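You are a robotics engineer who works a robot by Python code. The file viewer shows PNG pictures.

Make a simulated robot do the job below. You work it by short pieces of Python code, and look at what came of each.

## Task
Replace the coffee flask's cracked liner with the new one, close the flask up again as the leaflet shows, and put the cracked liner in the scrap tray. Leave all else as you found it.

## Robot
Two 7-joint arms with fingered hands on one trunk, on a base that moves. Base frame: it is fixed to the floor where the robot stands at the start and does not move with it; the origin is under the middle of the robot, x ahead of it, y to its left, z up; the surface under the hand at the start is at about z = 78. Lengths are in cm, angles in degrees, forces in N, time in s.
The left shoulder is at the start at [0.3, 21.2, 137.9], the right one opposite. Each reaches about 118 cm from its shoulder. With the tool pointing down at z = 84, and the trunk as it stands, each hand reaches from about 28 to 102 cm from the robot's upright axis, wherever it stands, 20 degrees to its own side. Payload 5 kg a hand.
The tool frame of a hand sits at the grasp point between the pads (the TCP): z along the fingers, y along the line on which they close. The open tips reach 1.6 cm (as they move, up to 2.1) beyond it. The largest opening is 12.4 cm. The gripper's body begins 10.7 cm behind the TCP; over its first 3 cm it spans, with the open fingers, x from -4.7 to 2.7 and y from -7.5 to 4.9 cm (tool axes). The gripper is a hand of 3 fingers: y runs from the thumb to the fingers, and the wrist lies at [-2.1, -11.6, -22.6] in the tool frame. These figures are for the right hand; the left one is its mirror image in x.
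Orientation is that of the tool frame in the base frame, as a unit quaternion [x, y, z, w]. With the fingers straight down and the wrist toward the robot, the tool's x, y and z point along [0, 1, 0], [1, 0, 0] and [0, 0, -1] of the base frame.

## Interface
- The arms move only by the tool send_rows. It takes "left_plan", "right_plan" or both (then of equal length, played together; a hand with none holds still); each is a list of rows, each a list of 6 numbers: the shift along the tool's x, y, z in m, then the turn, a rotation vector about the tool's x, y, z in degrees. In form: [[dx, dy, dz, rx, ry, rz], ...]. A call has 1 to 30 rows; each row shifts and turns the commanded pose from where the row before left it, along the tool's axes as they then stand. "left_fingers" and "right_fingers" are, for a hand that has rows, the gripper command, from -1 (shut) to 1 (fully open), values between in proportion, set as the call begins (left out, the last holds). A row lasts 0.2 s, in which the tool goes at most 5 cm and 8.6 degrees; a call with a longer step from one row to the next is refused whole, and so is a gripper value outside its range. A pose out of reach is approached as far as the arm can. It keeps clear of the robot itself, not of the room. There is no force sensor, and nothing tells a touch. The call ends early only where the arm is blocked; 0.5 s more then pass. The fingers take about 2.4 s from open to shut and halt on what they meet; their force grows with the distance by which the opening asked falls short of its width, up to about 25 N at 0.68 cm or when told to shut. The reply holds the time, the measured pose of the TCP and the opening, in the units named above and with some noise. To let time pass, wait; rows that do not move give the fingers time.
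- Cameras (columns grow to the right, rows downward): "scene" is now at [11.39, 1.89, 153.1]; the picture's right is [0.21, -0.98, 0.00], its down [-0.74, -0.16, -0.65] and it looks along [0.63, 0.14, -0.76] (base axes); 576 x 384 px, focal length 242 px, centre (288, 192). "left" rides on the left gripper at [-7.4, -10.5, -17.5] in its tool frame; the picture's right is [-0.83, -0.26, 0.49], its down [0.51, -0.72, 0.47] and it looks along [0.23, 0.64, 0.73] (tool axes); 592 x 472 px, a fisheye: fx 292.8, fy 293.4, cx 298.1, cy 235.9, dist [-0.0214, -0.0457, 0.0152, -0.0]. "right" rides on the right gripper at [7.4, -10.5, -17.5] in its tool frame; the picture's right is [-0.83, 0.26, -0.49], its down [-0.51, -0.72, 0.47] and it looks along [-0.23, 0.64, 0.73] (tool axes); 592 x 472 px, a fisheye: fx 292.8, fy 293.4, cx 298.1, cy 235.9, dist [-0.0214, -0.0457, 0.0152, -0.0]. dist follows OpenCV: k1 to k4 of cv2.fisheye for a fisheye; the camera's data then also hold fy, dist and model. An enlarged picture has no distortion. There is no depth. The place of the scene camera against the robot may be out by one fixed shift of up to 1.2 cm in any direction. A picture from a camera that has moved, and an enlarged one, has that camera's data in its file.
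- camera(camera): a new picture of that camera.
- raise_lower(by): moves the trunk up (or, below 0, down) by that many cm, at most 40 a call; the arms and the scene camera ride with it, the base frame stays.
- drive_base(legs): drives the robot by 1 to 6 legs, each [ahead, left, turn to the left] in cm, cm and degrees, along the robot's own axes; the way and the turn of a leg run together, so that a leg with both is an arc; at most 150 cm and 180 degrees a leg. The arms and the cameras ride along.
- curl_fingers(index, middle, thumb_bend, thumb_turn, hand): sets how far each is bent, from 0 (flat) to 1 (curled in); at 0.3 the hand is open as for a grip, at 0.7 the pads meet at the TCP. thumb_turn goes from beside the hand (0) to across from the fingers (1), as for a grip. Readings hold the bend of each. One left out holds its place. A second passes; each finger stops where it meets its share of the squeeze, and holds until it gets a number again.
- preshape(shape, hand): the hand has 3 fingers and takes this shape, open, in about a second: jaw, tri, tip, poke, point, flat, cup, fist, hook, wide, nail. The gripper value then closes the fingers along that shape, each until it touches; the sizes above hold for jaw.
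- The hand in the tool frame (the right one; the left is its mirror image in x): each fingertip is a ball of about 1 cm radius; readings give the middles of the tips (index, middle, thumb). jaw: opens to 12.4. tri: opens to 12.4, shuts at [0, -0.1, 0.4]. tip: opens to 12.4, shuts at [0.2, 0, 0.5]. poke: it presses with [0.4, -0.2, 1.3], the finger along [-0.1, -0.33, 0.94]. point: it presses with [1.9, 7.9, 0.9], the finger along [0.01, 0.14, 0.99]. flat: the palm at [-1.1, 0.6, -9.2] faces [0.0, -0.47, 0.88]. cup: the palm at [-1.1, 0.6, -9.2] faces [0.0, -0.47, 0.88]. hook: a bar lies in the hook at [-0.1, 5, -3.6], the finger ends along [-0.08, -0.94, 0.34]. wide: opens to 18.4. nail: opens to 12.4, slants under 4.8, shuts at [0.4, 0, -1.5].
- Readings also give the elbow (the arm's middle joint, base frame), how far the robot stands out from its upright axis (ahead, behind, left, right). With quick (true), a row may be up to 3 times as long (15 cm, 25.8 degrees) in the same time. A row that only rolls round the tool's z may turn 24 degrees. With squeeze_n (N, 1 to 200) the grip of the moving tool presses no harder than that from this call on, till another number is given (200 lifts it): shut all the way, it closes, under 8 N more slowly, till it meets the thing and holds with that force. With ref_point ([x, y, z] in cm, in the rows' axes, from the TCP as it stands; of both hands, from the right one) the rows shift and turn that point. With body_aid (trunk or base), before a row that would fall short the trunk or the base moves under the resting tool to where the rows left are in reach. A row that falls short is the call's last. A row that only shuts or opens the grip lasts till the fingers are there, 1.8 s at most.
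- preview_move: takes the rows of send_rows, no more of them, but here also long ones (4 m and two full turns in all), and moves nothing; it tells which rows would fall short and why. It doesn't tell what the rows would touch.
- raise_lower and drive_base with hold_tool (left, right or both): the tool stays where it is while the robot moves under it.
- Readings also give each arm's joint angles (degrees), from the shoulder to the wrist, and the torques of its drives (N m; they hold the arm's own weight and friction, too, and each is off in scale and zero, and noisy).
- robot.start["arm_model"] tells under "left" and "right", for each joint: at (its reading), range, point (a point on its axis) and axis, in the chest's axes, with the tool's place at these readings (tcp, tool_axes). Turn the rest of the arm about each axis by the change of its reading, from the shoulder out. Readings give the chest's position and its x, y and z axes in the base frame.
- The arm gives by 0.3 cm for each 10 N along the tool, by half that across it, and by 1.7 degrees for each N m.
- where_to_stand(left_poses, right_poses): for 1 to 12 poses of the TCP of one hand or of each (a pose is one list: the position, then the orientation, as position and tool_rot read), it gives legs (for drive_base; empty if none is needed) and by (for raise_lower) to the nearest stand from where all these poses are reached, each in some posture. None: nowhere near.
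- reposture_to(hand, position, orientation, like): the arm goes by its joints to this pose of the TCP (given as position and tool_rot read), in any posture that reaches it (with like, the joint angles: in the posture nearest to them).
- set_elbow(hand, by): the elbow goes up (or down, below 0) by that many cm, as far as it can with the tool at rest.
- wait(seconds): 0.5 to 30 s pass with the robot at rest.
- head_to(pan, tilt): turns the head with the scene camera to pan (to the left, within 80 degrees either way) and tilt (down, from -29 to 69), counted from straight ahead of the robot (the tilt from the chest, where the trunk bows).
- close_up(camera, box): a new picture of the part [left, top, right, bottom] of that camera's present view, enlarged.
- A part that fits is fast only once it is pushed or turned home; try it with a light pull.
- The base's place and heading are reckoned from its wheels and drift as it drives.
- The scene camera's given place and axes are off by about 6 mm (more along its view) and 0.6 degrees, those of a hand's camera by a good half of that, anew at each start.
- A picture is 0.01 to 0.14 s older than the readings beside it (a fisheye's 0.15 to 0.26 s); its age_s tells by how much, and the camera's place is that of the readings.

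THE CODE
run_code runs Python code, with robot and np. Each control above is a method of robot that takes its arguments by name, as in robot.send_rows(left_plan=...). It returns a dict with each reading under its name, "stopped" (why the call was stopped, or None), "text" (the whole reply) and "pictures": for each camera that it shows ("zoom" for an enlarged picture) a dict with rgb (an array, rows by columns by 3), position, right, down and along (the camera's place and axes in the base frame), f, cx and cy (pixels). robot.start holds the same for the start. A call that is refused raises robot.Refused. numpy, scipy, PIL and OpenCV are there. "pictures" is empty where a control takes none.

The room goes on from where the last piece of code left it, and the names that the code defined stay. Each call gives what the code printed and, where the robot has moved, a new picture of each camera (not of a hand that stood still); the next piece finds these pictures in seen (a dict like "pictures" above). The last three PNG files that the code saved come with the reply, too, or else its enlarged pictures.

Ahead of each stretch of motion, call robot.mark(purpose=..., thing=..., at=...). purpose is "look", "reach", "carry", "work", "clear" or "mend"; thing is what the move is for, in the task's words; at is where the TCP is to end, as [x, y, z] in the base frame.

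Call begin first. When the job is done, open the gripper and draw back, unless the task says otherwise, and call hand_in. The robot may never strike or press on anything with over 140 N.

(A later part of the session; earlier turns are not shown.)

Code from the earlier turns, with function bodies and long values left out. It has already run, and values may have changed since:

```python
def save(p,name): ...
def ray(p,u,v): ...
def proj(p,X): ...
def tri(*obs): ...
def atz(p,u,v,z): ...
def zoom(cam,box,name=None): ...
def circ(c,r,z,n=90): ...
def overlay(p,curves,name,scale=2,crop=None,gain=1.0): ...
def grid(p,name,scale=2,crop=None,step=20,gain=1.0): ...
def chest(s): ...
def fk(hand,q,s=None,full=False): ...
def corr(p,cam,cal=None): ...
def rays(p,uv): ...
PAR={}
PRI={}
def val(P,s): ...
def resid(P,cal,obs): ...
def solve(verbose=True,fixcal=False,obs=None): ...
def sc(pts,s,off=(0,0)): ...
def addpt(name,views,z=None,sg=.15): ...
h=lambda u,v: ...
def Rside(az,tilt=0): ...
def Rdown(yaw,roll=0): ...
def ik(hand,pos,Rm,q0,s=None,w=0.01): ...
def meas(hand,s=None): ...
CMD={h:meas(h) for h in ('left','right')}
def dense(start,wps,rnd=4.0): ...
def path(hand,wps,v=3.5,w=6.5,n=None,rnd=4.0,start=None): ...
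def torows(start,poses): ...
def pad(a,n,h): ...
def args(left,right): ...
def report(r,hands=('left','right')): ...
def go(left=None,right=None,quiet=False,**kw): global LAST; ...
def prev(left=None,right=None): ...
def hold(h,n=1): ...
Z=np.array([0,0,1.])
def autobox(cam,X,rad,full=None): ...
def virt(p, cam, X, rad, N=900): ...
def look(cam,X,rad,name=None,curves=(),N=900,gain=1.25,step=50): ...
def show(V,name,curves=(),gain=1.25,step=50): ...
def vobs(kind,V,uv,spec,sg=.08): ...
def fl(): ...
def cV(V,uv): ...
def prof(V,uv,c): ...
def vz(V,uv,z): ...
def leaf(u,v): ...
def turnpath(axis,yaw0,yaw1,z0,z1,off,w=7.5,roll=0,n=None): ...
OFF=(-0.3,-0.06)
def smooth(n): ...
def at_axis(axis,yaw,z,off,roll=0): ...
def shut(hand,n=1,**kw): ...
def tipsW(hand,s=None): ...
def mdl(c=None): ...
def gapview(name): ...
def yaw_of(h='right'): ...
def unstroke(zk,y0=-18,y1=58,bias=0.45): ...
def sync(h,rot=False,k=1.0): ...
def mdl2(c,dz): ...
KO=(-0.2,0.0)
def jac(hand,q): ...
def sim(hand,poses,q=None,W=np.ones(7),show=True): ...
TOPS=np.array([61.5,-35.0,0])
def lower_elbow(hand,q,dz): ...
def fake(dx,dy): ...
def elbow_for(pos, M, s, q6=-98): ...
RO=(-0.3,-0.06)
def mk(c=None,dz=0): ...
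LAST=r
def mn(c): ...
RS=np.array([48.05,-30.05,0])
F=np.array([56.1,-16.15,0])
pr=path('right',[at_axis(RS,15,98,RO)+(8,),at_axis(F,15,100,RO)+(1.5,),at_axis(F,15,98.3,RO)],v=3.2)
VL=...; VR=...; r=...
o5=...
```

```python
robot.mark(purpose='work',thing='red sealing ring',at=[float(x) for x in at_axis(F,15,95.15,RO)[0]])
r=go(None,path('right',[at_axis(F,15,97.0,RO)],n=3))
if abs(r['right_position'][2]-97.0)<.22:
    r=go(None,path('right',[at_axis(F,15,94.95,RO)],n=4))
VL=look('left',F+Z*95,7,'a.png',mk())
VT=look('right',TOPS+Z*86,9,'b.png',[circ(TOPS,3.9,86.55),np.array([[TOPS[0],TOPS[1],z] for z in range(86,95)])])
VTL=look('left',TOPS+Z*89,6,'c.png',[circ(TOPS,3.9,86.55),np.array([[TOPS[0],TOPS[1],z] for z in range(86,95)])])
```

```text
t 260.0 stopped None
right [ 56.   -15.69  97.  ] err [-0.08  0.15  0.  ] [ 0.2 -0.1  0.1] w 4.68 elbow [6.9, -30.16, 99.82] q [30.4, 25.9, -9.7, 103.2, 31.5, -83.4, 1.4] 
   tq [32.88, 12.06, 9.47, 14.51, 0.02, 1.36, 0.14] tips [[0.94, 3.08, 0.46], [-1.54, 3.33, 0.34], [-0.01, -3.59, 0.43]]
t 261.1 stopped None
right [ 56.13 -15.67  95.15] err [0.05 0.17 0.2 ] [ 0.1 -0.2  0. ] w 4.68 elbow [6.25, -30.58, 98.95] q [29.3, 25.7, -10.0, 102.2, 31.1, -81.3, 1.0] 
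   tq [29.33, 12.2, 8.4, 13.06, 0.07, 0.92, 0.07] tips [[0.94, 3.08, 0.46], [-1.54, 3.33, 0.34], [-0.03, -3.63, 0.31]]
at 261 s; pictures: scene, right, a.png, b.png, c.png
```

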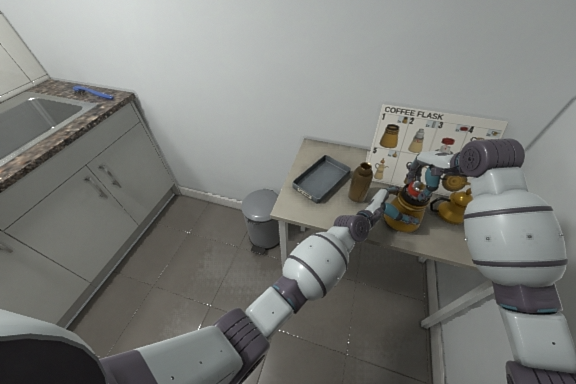

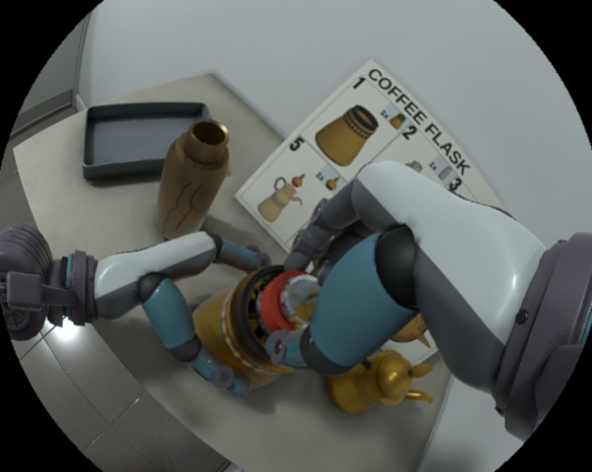

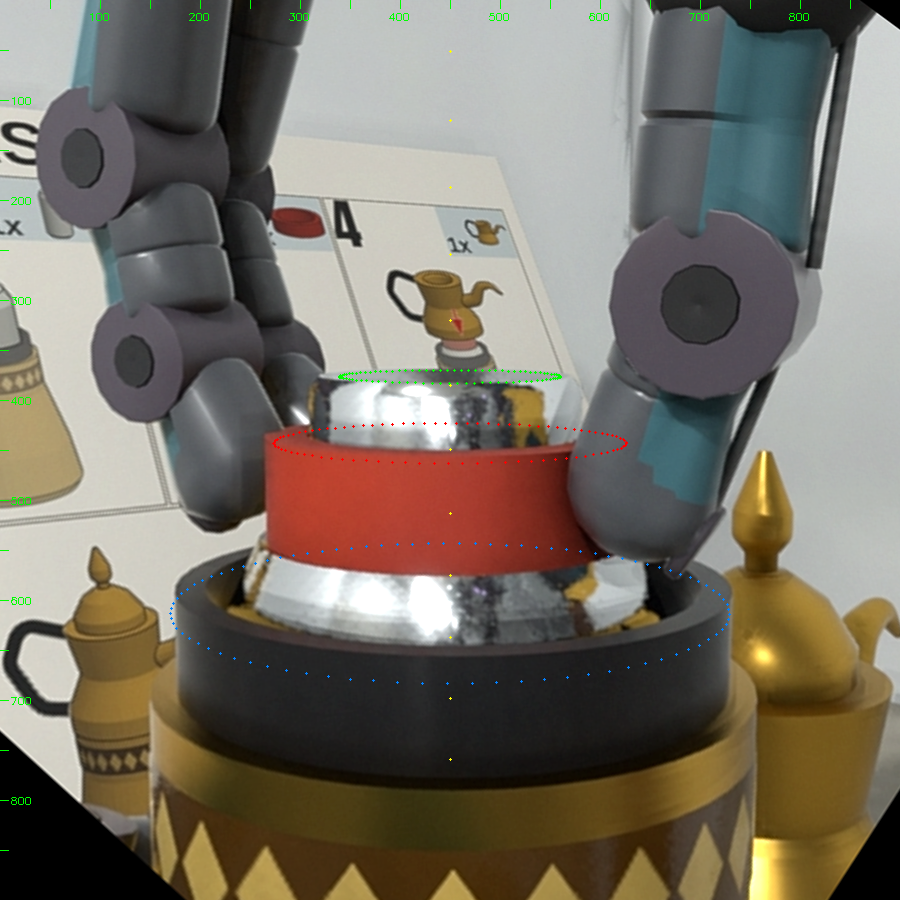

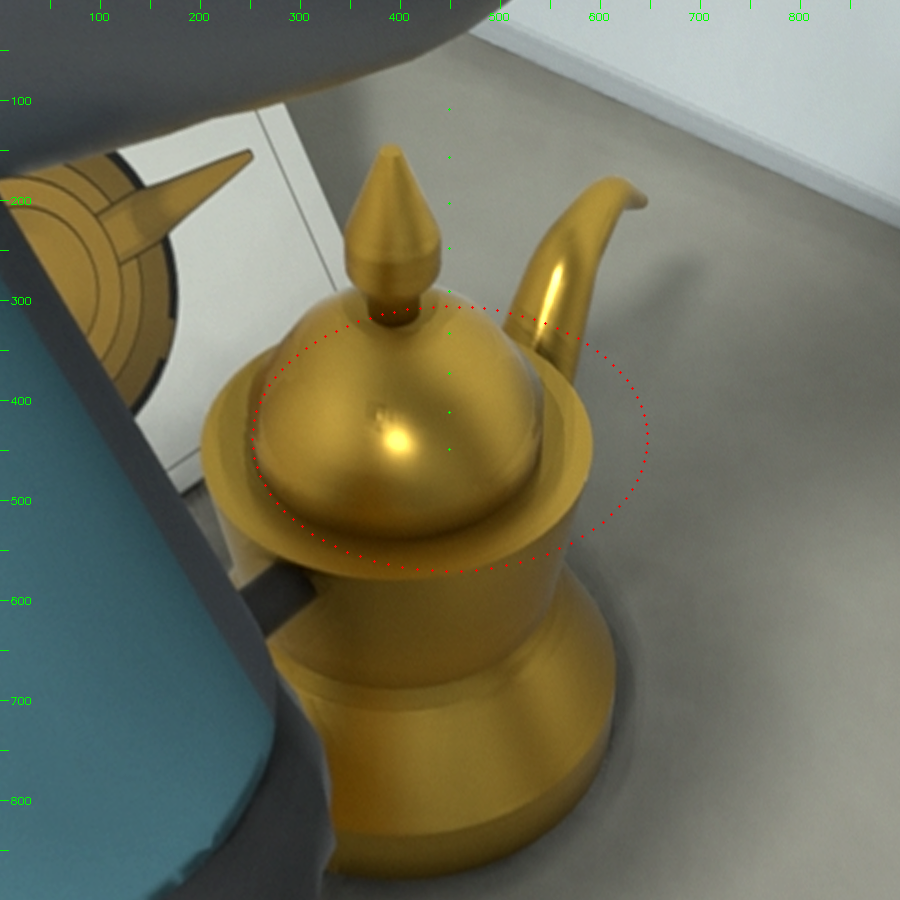

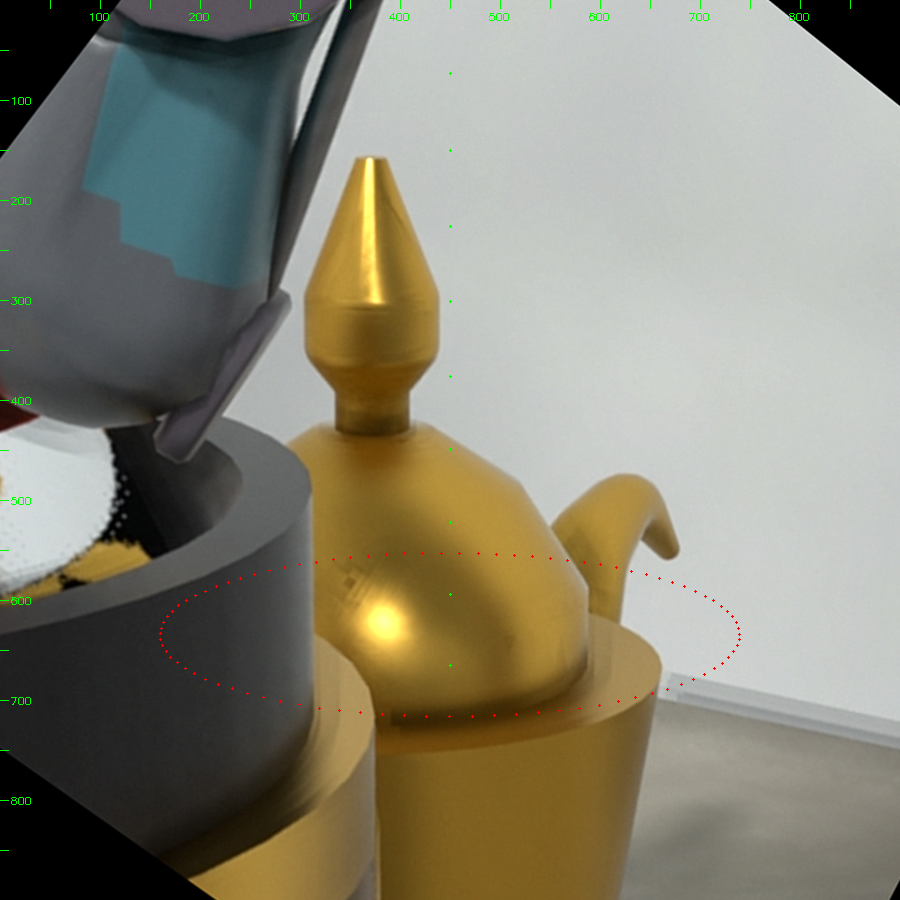

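```python
def tri2(*obs):
    A=np.zeros((3,3));b=np.zeros(3)
    for V,uv in obs:
        o,d=cV(V,[uv]);M=np.eye(3)-np.outer(d[0],d[0]);A+=M;b+=M@o
    return np.linalg.solve(A,b).round(2)
print('tip',tri2((VT,(391,148)),(VTL,(371,157))),'at z 93.2',vz(VT,[(391,148)],93.2))
print('rim',vz(VT,[(201,445),(593,445),(397,579)],86.4))
sp=vz(VT,[(645,201)],85.5)[0];print('spout',sp,tri2((VT,(645,201)),(VTL,(674,553))))
VS=look('scene',TOPS+Z*84,13,'a.png',[circ(TOPS,3.9,86.4)])
```

```text
tip [ 62.62 -34.78  92.87] at z 93.2 [[ 62.34 -34.39  93.2 ]]
rim [[ 65.3  -31.86  86.4 ]
 [ 59.05 -36.43  86.4 ]
 [ 59.95 -31.23  86.4 ]]
spout [ 63.24 -45.16  85.5 ] [ 63.72 -46.04  84.79]
at 261 s; pictures: a.png
```

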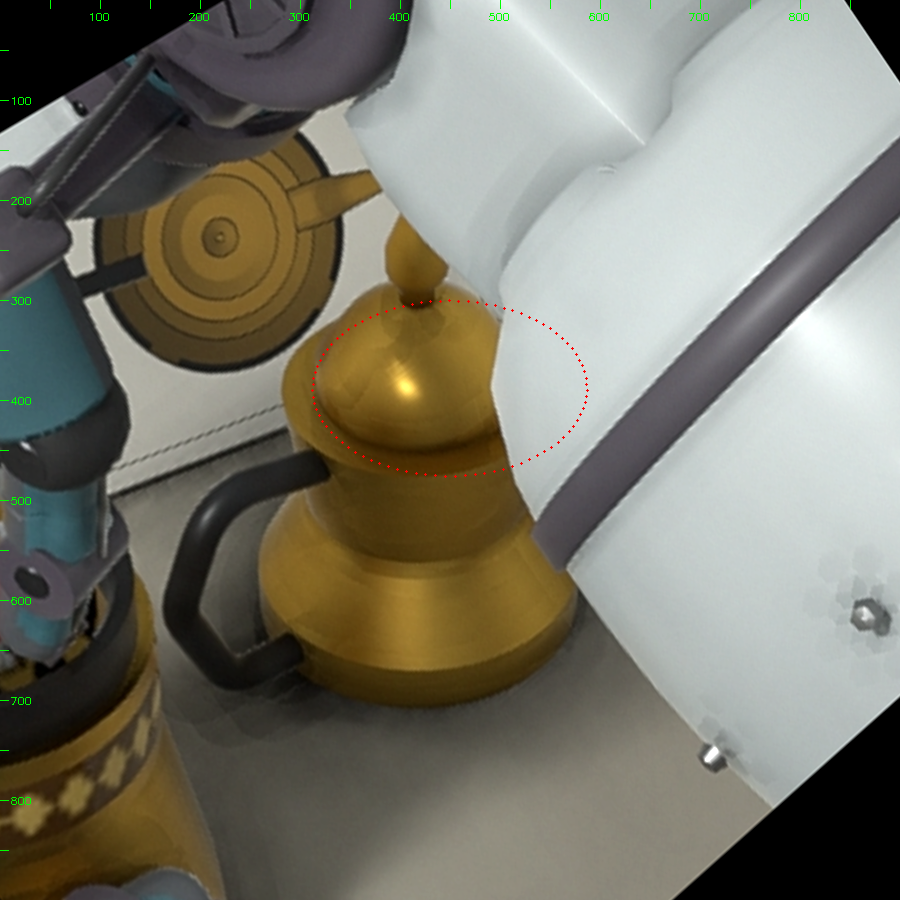

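```python
TP=np.array([62.4,-34.45,0]);TO=(-0.3,-0.1)
robot.mark(purpose='clear',thing='red sealing ring',at=[float(x) for x in at_axis(F,15,99,RO)[0]])
r=go(None,[at_axis(F,15,95.1,RO)]*2,right_fingers=0.65,quiet=True)
pr=path('right',[at_axis(F,15,100,RO)+(2.5,),at_axis(TP,30,98.5,TO)+(4,),at_axis(TP,30,88.5,TO)],v=3.4)
o=sim('right',pr,show=False);print(len(pr),min(x[1][1] for x in o))
robot.mark(purpose='reach',thing='upper part of the coffee flask, with its lid',at=[float(x) for x in at_axis(TP,30,85.8,TO)[0]])
r=go(None,pr);print(r['stands out'])
VL=look('left',F+Z*95,7,'a.png',mk())
mt=lambda c,z:[circ(c,3.9,z),circ(c,4.75,z-6.75),np.array([[c[0],c[1],z+k] for k in range(0,8)])]
VR=look('right',TP+Z*86,8,'b.png',mt(TP,86.25))
VTL=look('left',TP+Z*88,8,'c.png',mt(TP,86.25))
print(proj(VR,tipsW('right')).round(),proj(VTL,tipsW('right')).round())
```

```text
12 -36.988104892541664
t 265.0 stopped None
right [ 62.12 -34.11  88.56] err [-0.22  0.03  0.06] [ 0.2  0.  -0.1] w 10.38 elbow [9.89, -35.36, 105.21] q [37.1, 32.6, -5.3, 71.4, 53.3, -71.9, -37.0] 
   tq [36.26, 20.4, 9.84, 15.26, 0.8, 1.1, 0.2] tips [[0.85, 5.96, 0.47], [-1.64, 6.15, 0.42], [-0.04, -6.16, 0.43]]
[85.7, 26.0, 28.3, 61.5]
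[[197. 203.]
 [306. 135.]
 [688. 677.]] [[107. 458.]
 [125. 422.]
 [806. 453.]]
at 265 s; pictures: scene, right, a.png, b.png, c.png
```

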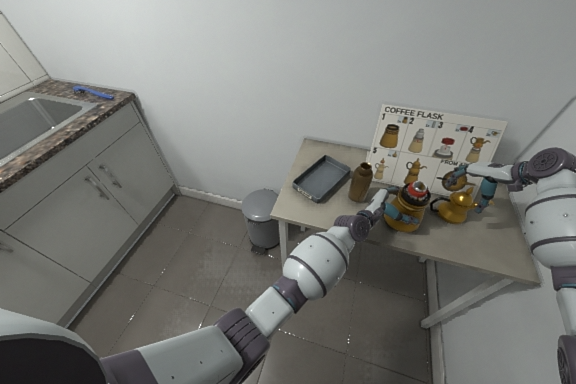

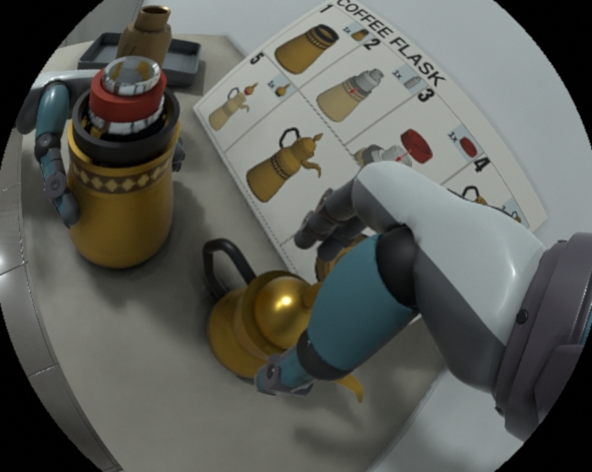

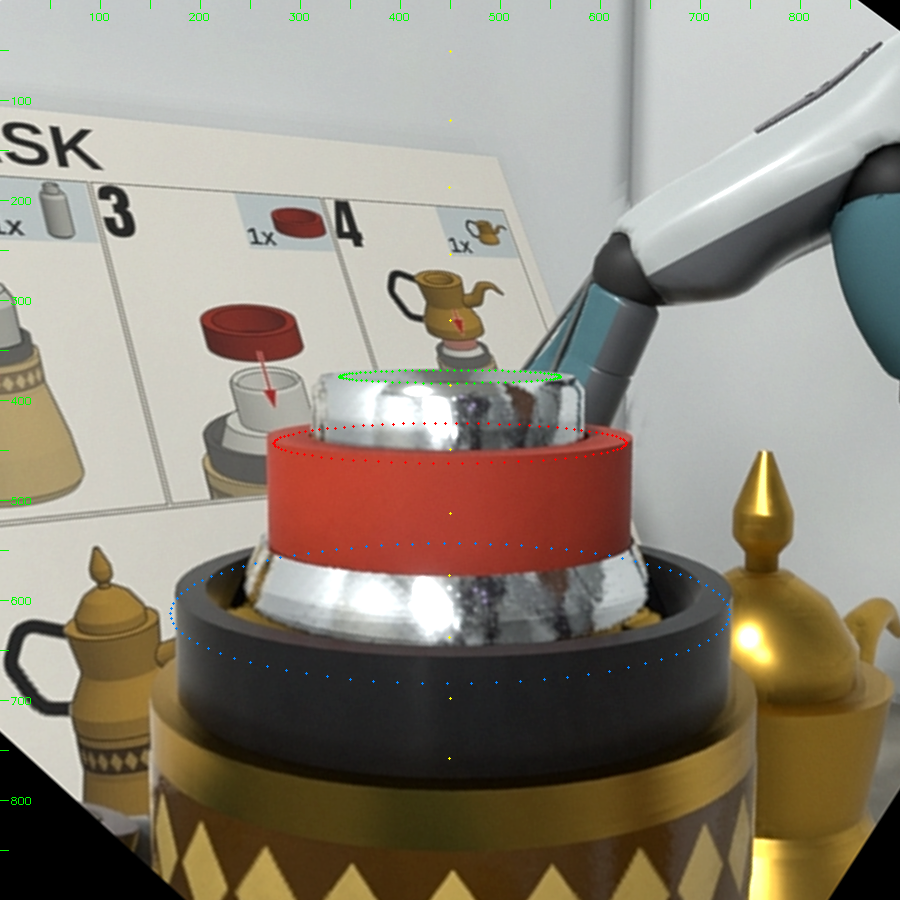

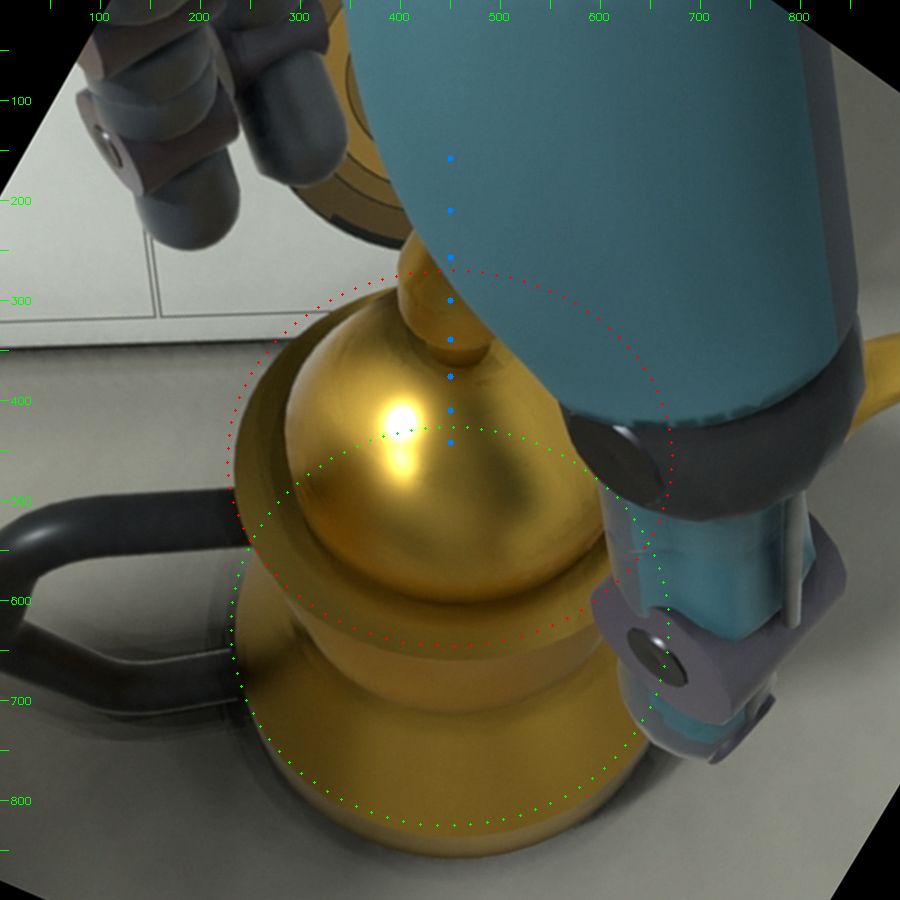

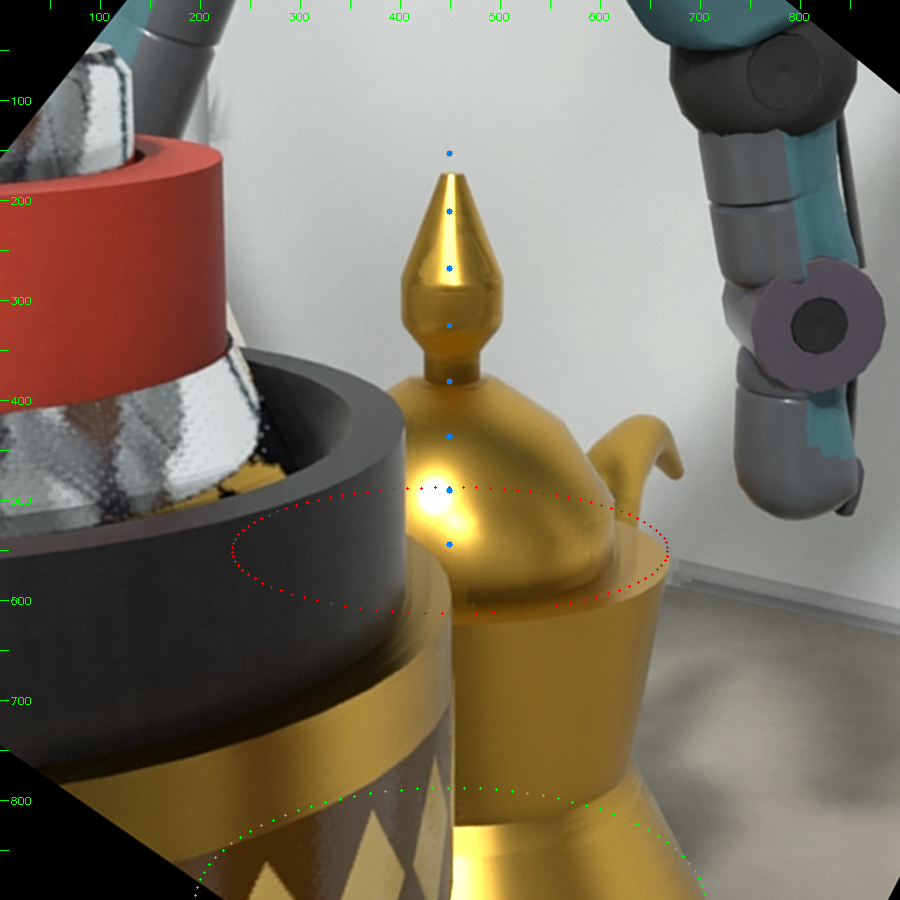

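```python
sync('right',k=0.8)
TP=np.array([62.18,-34.65,0])
r=go(None,path('right',[at_axis(TP,30,85.75,TO)],n=3),squeeze_n=200,quiet=True)
r=go(None,hold('right',1),right_fingers=-1)
if r['right_width']>7.8: r=go(None,hold('right',1),right_fingers=-1)
VR=look('right',TP+Z*86,8,'a.png',mt(TP,86.25))
F=np.array([56.1,-16.2,0])
pr=path('right',[at_axis(TP,30,96,TO)+(5,),at_axis([60,-27],45,106,TO)+(4,),at_axis(F,72,106.3,TO)+(1,),at_axis(F,72,104.5,TO)],v=2.8,w=6)
o=sim('right',pr);print(len(pr),min(x[1][1] for x in o))
prev(None,pr)
```

```text
t 268.7 stopped None
right [ 62.15 -34.28  85.62] err [ 0.03  0.06 -0.13] [ 0.2  0.  -0.1] w 6.4 elbow [9.72, -35.08, 104.41] q [36.6, 31.8, -5.5, 68.6, 53.4, -69.5, -39.2] 
   tq [38.73, 21.27, 10.68, 16.48, 1.15, 1.08, 0.18] tips [[0.95, 3.97, 0.43], [-1.53, 3.95, 0.52], [0.01, -4.69, 0.39]]
[ 62.1 -34.3  86.6] [ 37.  32.  -5.  70.  53. -70. -38.] elbow [  9.6 -35.3 104.5] wrist [ 53.2 -42.  109.2]
[ 62.1 -34.3  91. ] [ 38.  33.  -5.  73.  53. -74. -35.] elbow [ 10.  -36.2 105.5] wrist [ 53.2 -42.  113.6]
[ 61.8 -33.4  96.2] [ 39.  35.  -5.  78.  53. -78. -31.] elbow [ 10.5 -37.  106.5] wrist [ 52.9 -41.1 118.7]
[ 61.1 -30.8 100.6] [ 41.  35.  -6.  81.  57. -84. -34.] elbow [ 11.6 -37.3 107.7] wrist [ 53.1 -39.5 123.2]
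[ 60.  -27.4 104.6] [ 44.  35.  -7.  85.  60. -89. -35.] elbow [ 12.8 -37.1 108.6] wrist [ 53.1 -37.  127.1]
[ 58.5 -23.2 106.1] [ 45.  34.  -9.  87.  64. -93. -39.] elbow [ 13.9 -36.3 108.8] wrist [ 53.4 -33.8 128.6]
[ 56.9 -18.7 106.2] [ 46.  32. -12.  88.  68. -96. -45.] elbow [ 14.8 -35.  108.6] wrist [ 53.9 -30.1 128.8]
[ 55.8 -16.  105.4] [ 46.  31. -14.  88.  70. -98. -49.] elbow [ 15.2 -34.1 108.2] wrist [ 54.3 -27.7 127.9]
[ 55.8 -16.  104.5] [ 45.  31. -14.  88.  70. -97. -49.] elbow [ 14.9 -34.  107.9] wrist [ 54.3 -27.7 127.1]
16 -37.29235275970491
every row is in reach
right fingertips at the last pose, as now bent (base frame): [[56.3, -11.9, 104.0], [58.6, -12.7, 104.0], [54.5, -20.5, 104.1]]
at 269 s; pictures: scene, right, a.png
```

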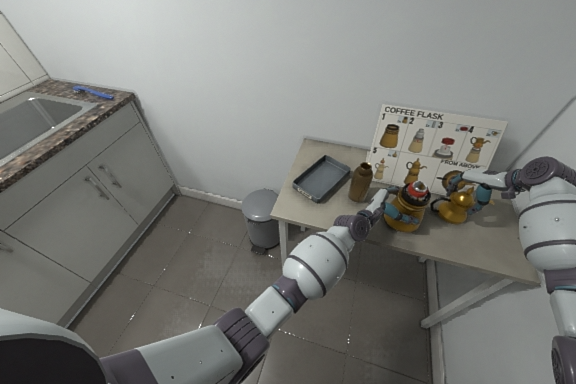

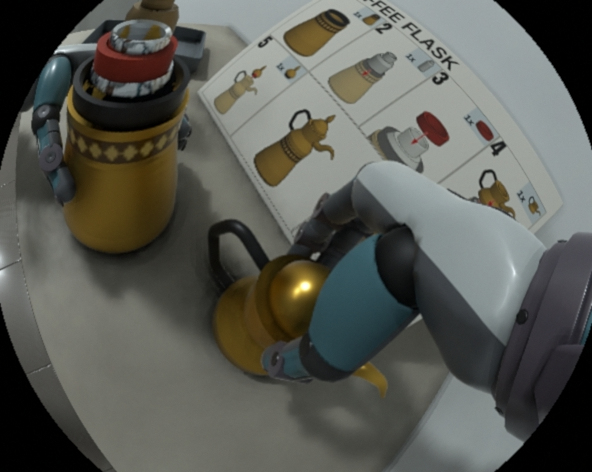

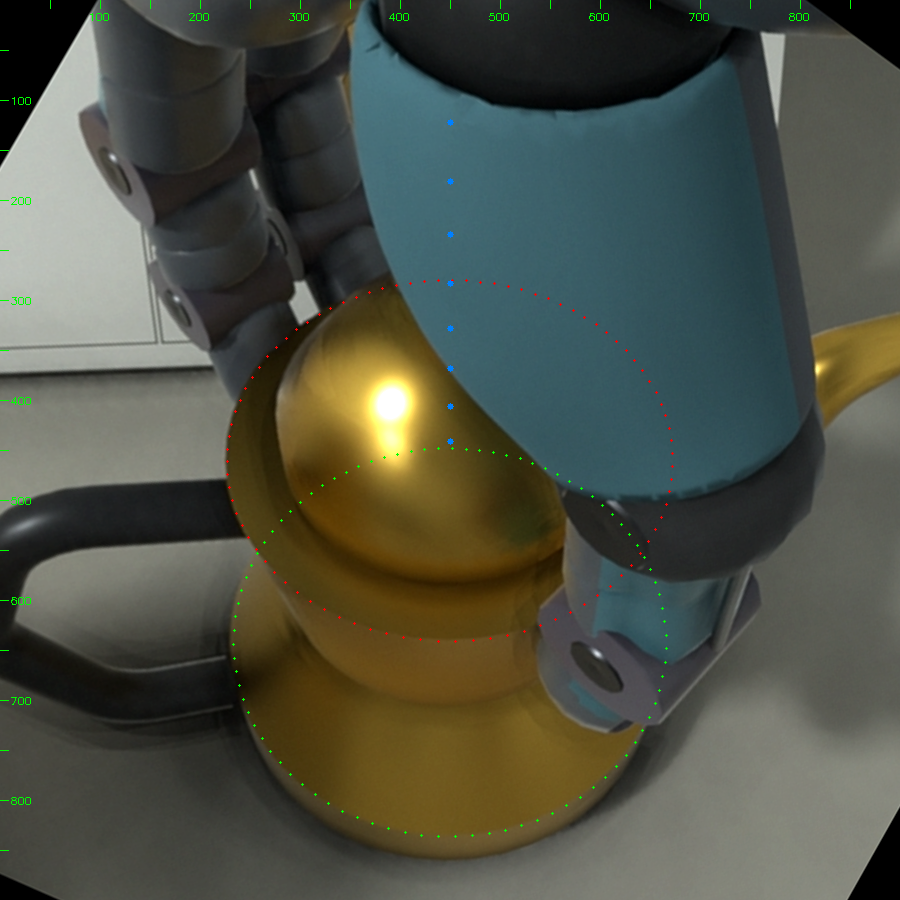

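```python
TO=(-0.3,-0.35)
pr=path('right',[(CMD['right'][0]+Z*10.5,CMD['right'][1],5),at_axis([60,-27],45,106,TO)+(4,),at_axis(F,72,106.3,TO)+(1,),at_axis(F,72,104.5,TO)],v=2.8,w=6)
robot.mark(purpose='carry',thing='upper part of the coffee flask, with its lid',at=[float(x) for x in at_axis(F,72,100,TO)[0]])
r=go(None,pr);print(r['stands out'])
VL=look('left',F+Z*98,9,'a.png',mk())
VR=look('right',F+Z*96,9,'b.png',mk())
VS=look('scene',F+Z*97,9,'c.png',mk())
```

```text
t 272.5 stopped None
right [ 55.77 -15.79 104.53] err [-0.15 -0.02  0.03] [-0.1  0.  -0.2] w 6.31 elbow [15.2, -33.7, 107.28] q [45.6, 30.6, -13.4, 88.3, 69.3, -97.7, -48.9] 
   tq [41.09, 12.89, 11.75, 13.16, 1.28, 1.06, 0.19] tips [[0.95, 3.97, 0.43], [-1.53, 3.95, 0.52], [0.0, -4.58, 0.34]]
[78.6, 26.0, 28.3, 53.3]
at 272 s; pictures: scene, right, a.png, b.png, c.png
```

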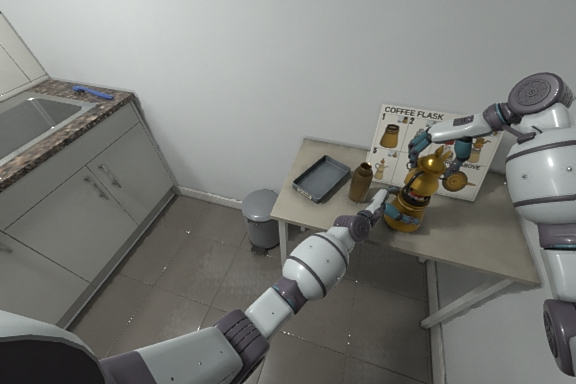

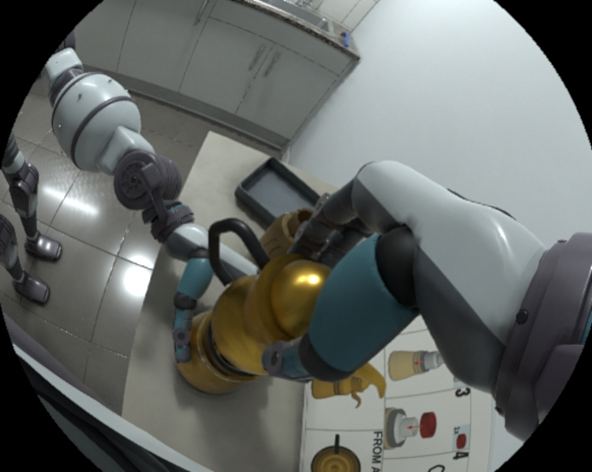

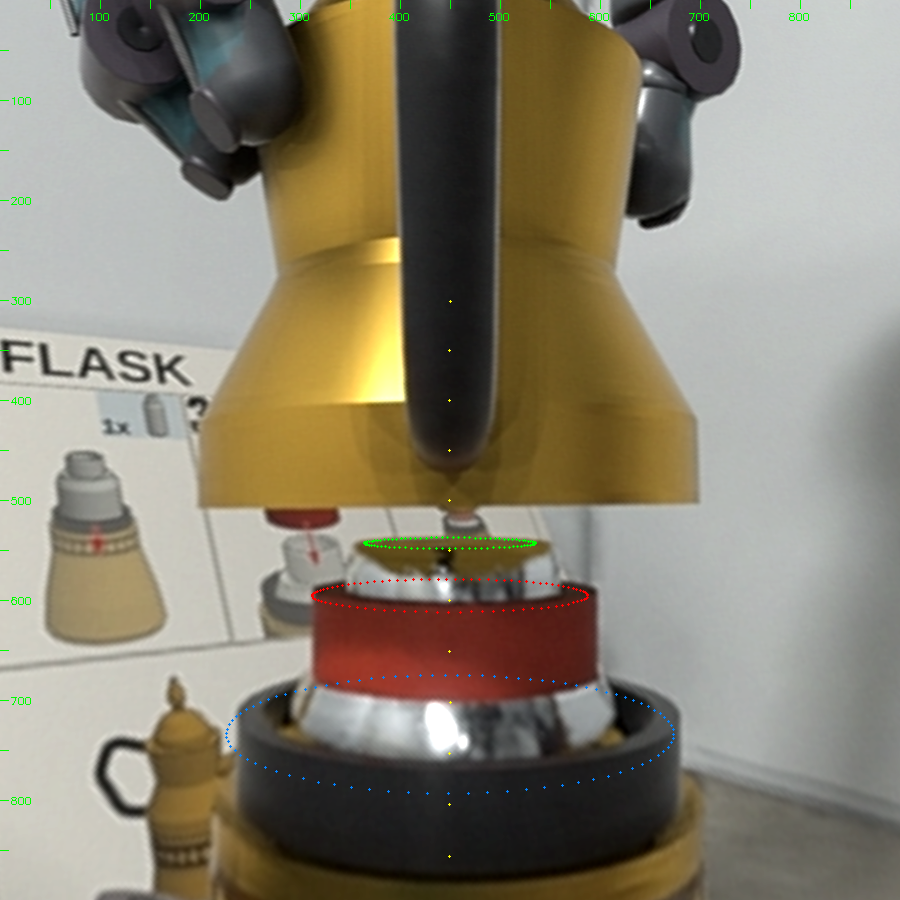

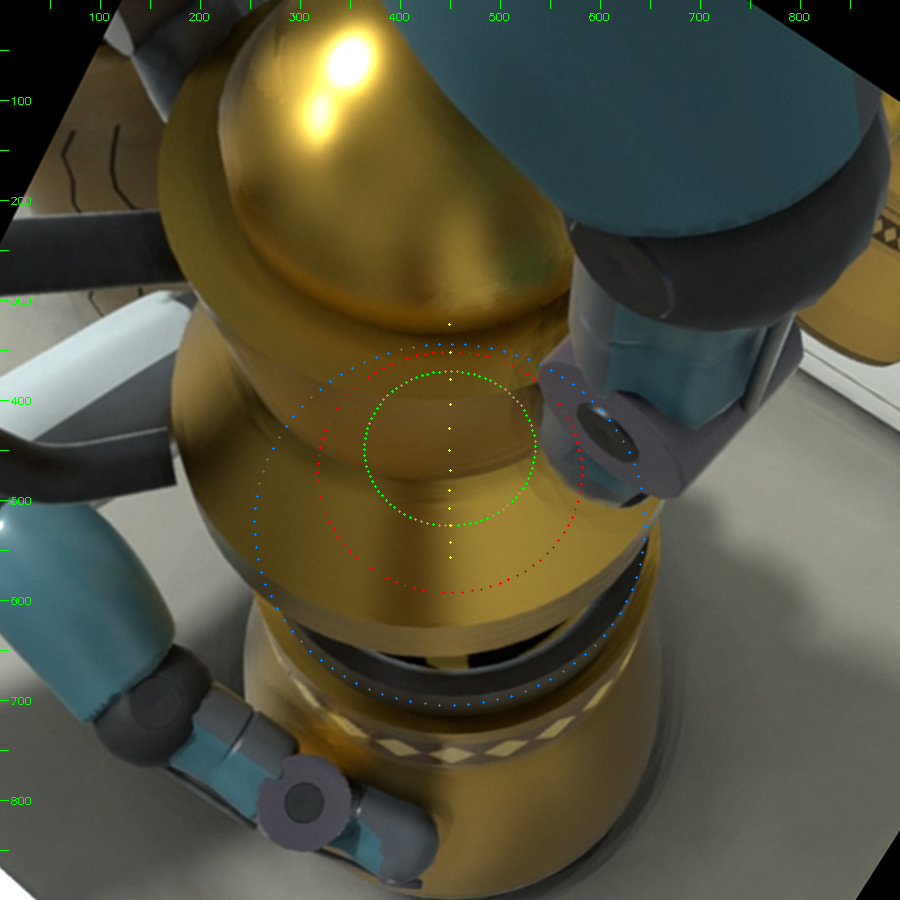

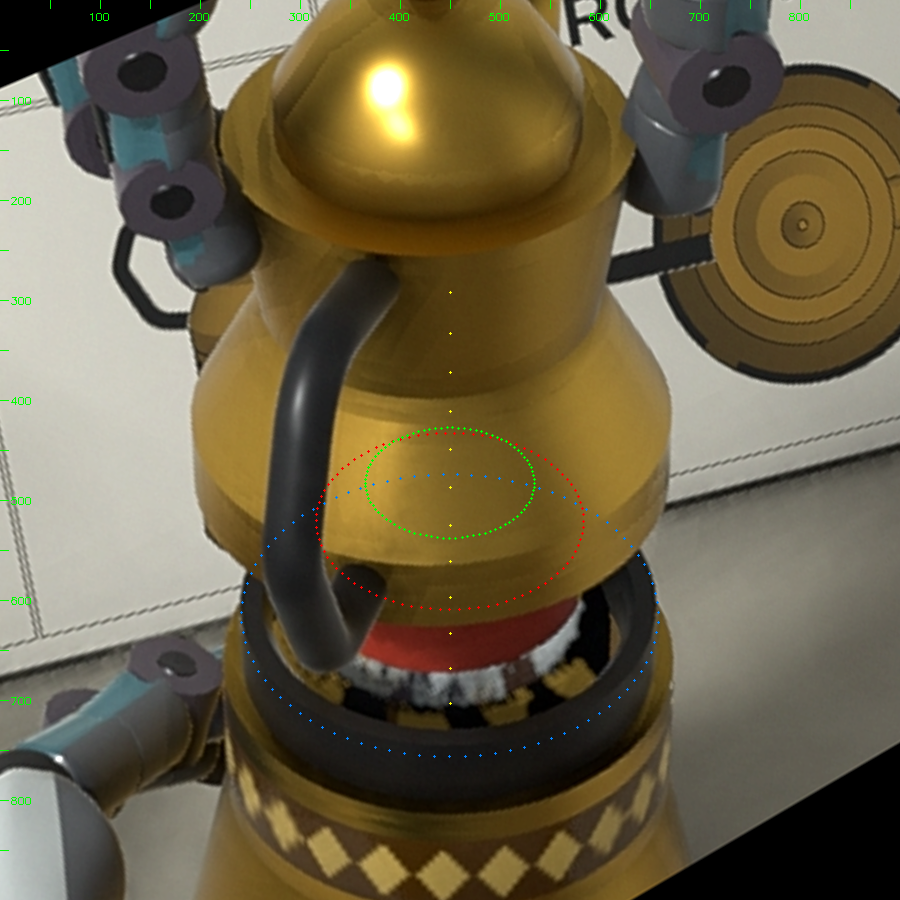

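```python
sync('right',k=0.8)
F=np.array([56.09,-16.3,0]);TO=(-0.27,0.0)
robot.mark(purpose='carry',thing='upper part of the coffee flask, with its lid',at=[float(x) for x in at_axis(F,80,100,TO)[0]])
r=go(None,path('right',[at_axis(F,77,103.8,TO)+(.4,),at_axis(F,80,101.1,TO)],v=1.0,w=3))
VL=look('left',F+Z*93.5,6.5,'a.png',mk())
VR=look('right',F+Z*93,8,'b.png',mk())
VS=look('scene',F+Z*93,7,'c.png',mk())
```

```text
t 274.3 stopped None
right [ 56.   -16.22 100.95] err [ 0.18  0.03 -0.15] [-0.1  0.1 -0.1] w 6.31 elbow [15.23, -33.28, 107.47] q [45.8, 30.4, -15.3, 83.3, 71.6, -98.5, -59.0] 
   tq [43.41, 12.88, 12.12, 14.06, 1.54, 0.76, 0.21] tips [[0.95, 3.97, 0.43], [-1.53, 3.95, 0.52], [0.0, -4.58, 0.34]]
at 274 s; pictures: scene, right, a.png, b.png, c.png
```

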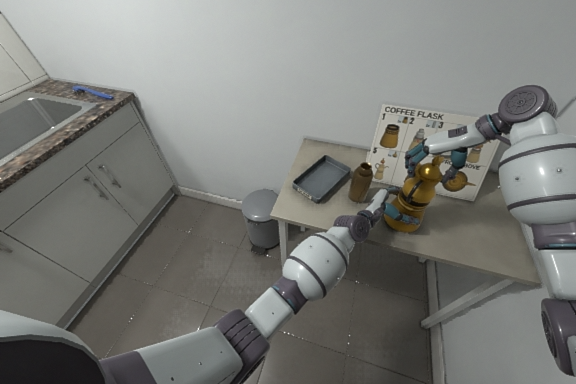

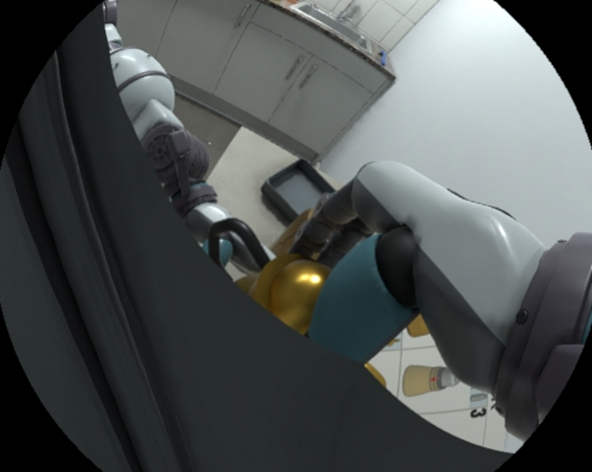

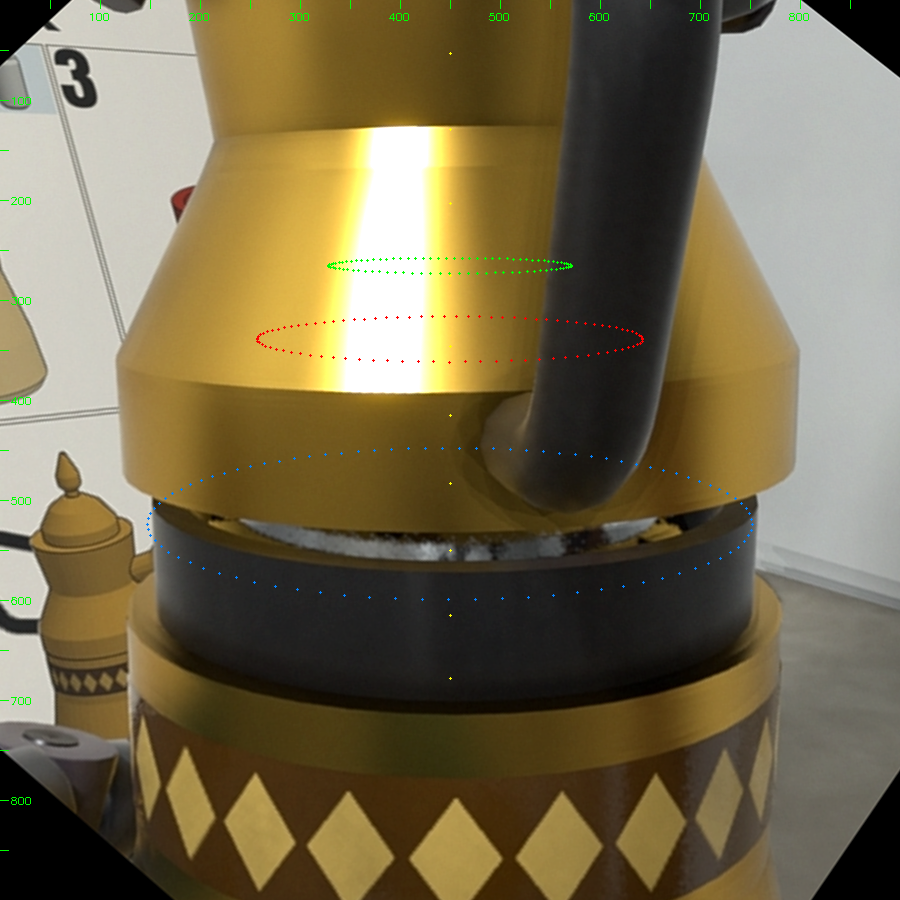

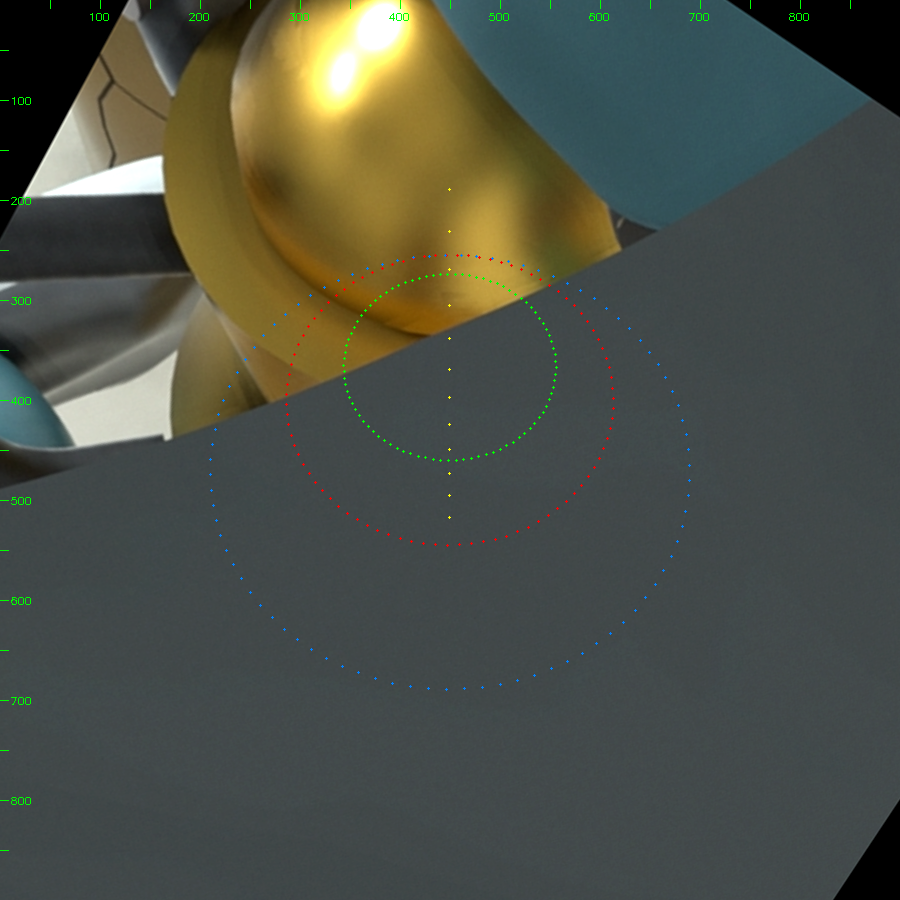

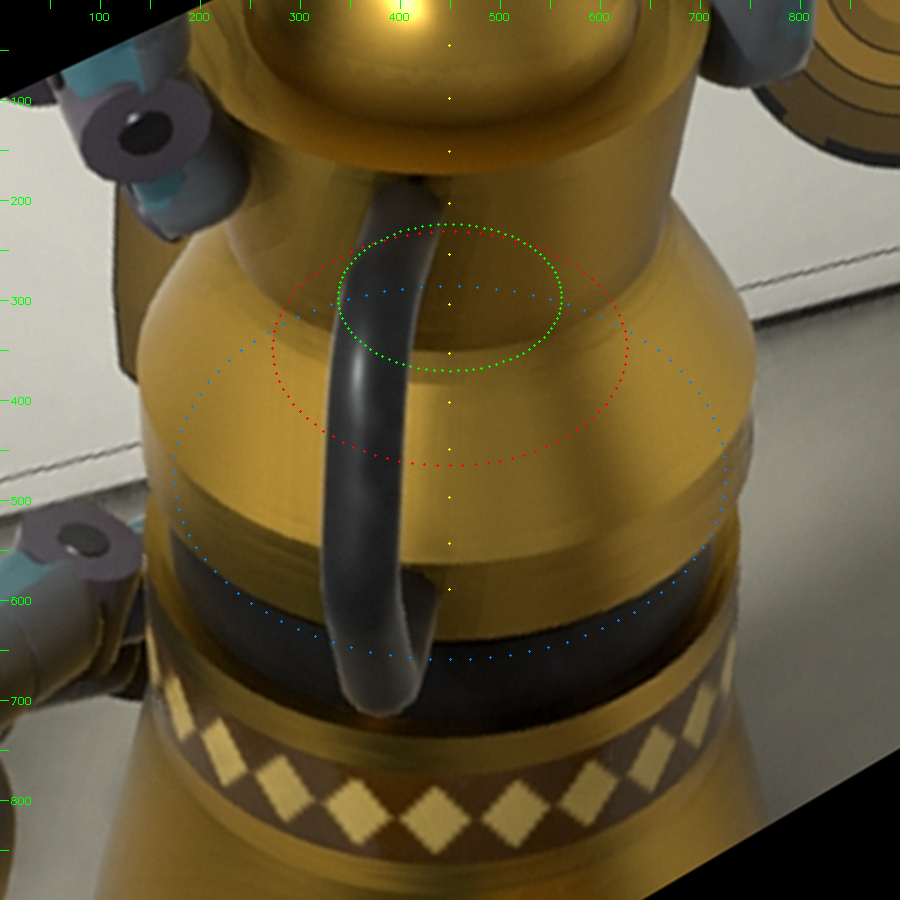

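```python
print(CMD['right'][0], meas('right')[0], F, TO, KO, OFF)
```

```text
[ 55.82410191 -16.25311499 101.1       ] [ 56.   -16.22 100.95] [ 56.09 -16.3    0.  ] (-0.27, 0.0) (-0.2, 0.0) (-0.3, -0.06)
at 274 s; pictures: none, as the robot has not moved
```

```python
V=gapview('a.png')
V2=look('scene',F+Z*95,14,'b.png')
tp=turnpath(F,80,-30,100.0,99.75,TO)
o=sim('right',tp)
print(LAST['right_joint angles'],LAST['right_joint torques'])
print([ (j['range']) for j in robot.start['arm_model']['right']['joints']] if 'joints' in robot.start['arm_model']['right'] else robot.start['arm_model']['right'])
```

```text
[ 55.8 -16.2 100. ] [ 44.  30. -15.  84.  71. -97. -58.] elbow [ 14.3 -33.5 106.9] wrist [ 55.4 -28.  122.5]
[ 55.8 -16.2 100. ] [ 41.  31. -13.  89.  66. -92. -46.] elbow [ 12.5 -33.7 105.5] wrist [ 53.  -27.6 122.5]
[ 55.9 -16.1  99.9] [ 38.  30. -11.  94.  58. -88. -32.] elbow [ 10.6 -33.6 104. ] wrist [ 50.2 -26.4 122.5]
[ 55.9 -16.1  99.9] [ 35.  29. -10.  99.  48. -85. -18.] elbow [  9.1 -33.  102.6] wrist [ 47.8 -24.6 122.5]
[ 56.  -16.   99.9] [ 33.  28. -10. 103.  38. -85.  -4.] elbow [  8.2 -31.7 101.2] wrist [ 46.  -22.3 122.4]
[ 56.1 -16.   99.8] [ 32.  25. -10. 106.  26. -88.  10.] elbow [  8.  -29.8 100. ] wrist [ 44.8 -19.5 122.4]
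[ 56.1 -16.   99.8] [ 32.  22. -11. 107.  14. -92.  22.] elbow [  8.3 -27.5  99.1] wrist [ 44.4 -16.5 122.4]
[ 56.2 -16.1  99.8] [ 32.  19. -12. 107.   3. -97.  33.] elbow [  9.1 -24.9  98.5] wrist [ 44.7 -13.6 122.3]
[ 56.2 -16.1  99.8] [  33.   17.  -12.  106.   -2. -100.   39.] elbow [  9.7 -23.5  98.3] wrist [ 45.1 -12.1 122.3]
[ 56.2 -16.1  99.8] [  33.   17.  -12.  106.   -2. -100.   39.] elbow [  9.7 -23.5  98.3] wrist [ 45.1 -12.1 122.3]
[45.8, 30.4, -15.3, 83.3, 71.6, -98.5, -59.0] [43.41, 12.88, 12.12, 14.06, 1.54, 0.76, 0.21]
{'at': [12.54, 19.99, 31.74, 124.07, 32.24, -102.31, -12.89], 'range': [[-66.0, 170.0], [-23.0, 147.0], [-147.0, 147.0], [2.0, 144.0], [-164.0, 164.0], [-115.0, 115.0], [-172.0, 172.0]], 'point': [[2.0, -12.8, 0.0], [2.0, -21.17, 0.0], [4.93, -26.08, -13.17], [14.6, -39.3, -42.59], [24.45, -44.39, -33.12], [40.69, -50.94, -8.73], [44.49, -50.94, -12.7]], 'axis': [[0.0, -1.0, 0.0], [-0.9761, 0.0, -0.2172], [0.2041, -0.3418, -0.9173], [-0.5766, -0.7993, 0.1695], [0.541, -0.218, 0.8123], [-0.1611, -0.9748, -0.1543], [0.6912, 0.0001, -0.7227]], 'slides': [False, False, False, False, False, False, False], 'tcp': [54.83, -48.8, -29.77], 'tool_axes': [[-0.0001, 1.0, 0.0001], [0.9931, 0.0001, 0.1171], [0.1171, 0.0001, -0.9931]]}
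at 274 s; pictures: a.png, b.png
```

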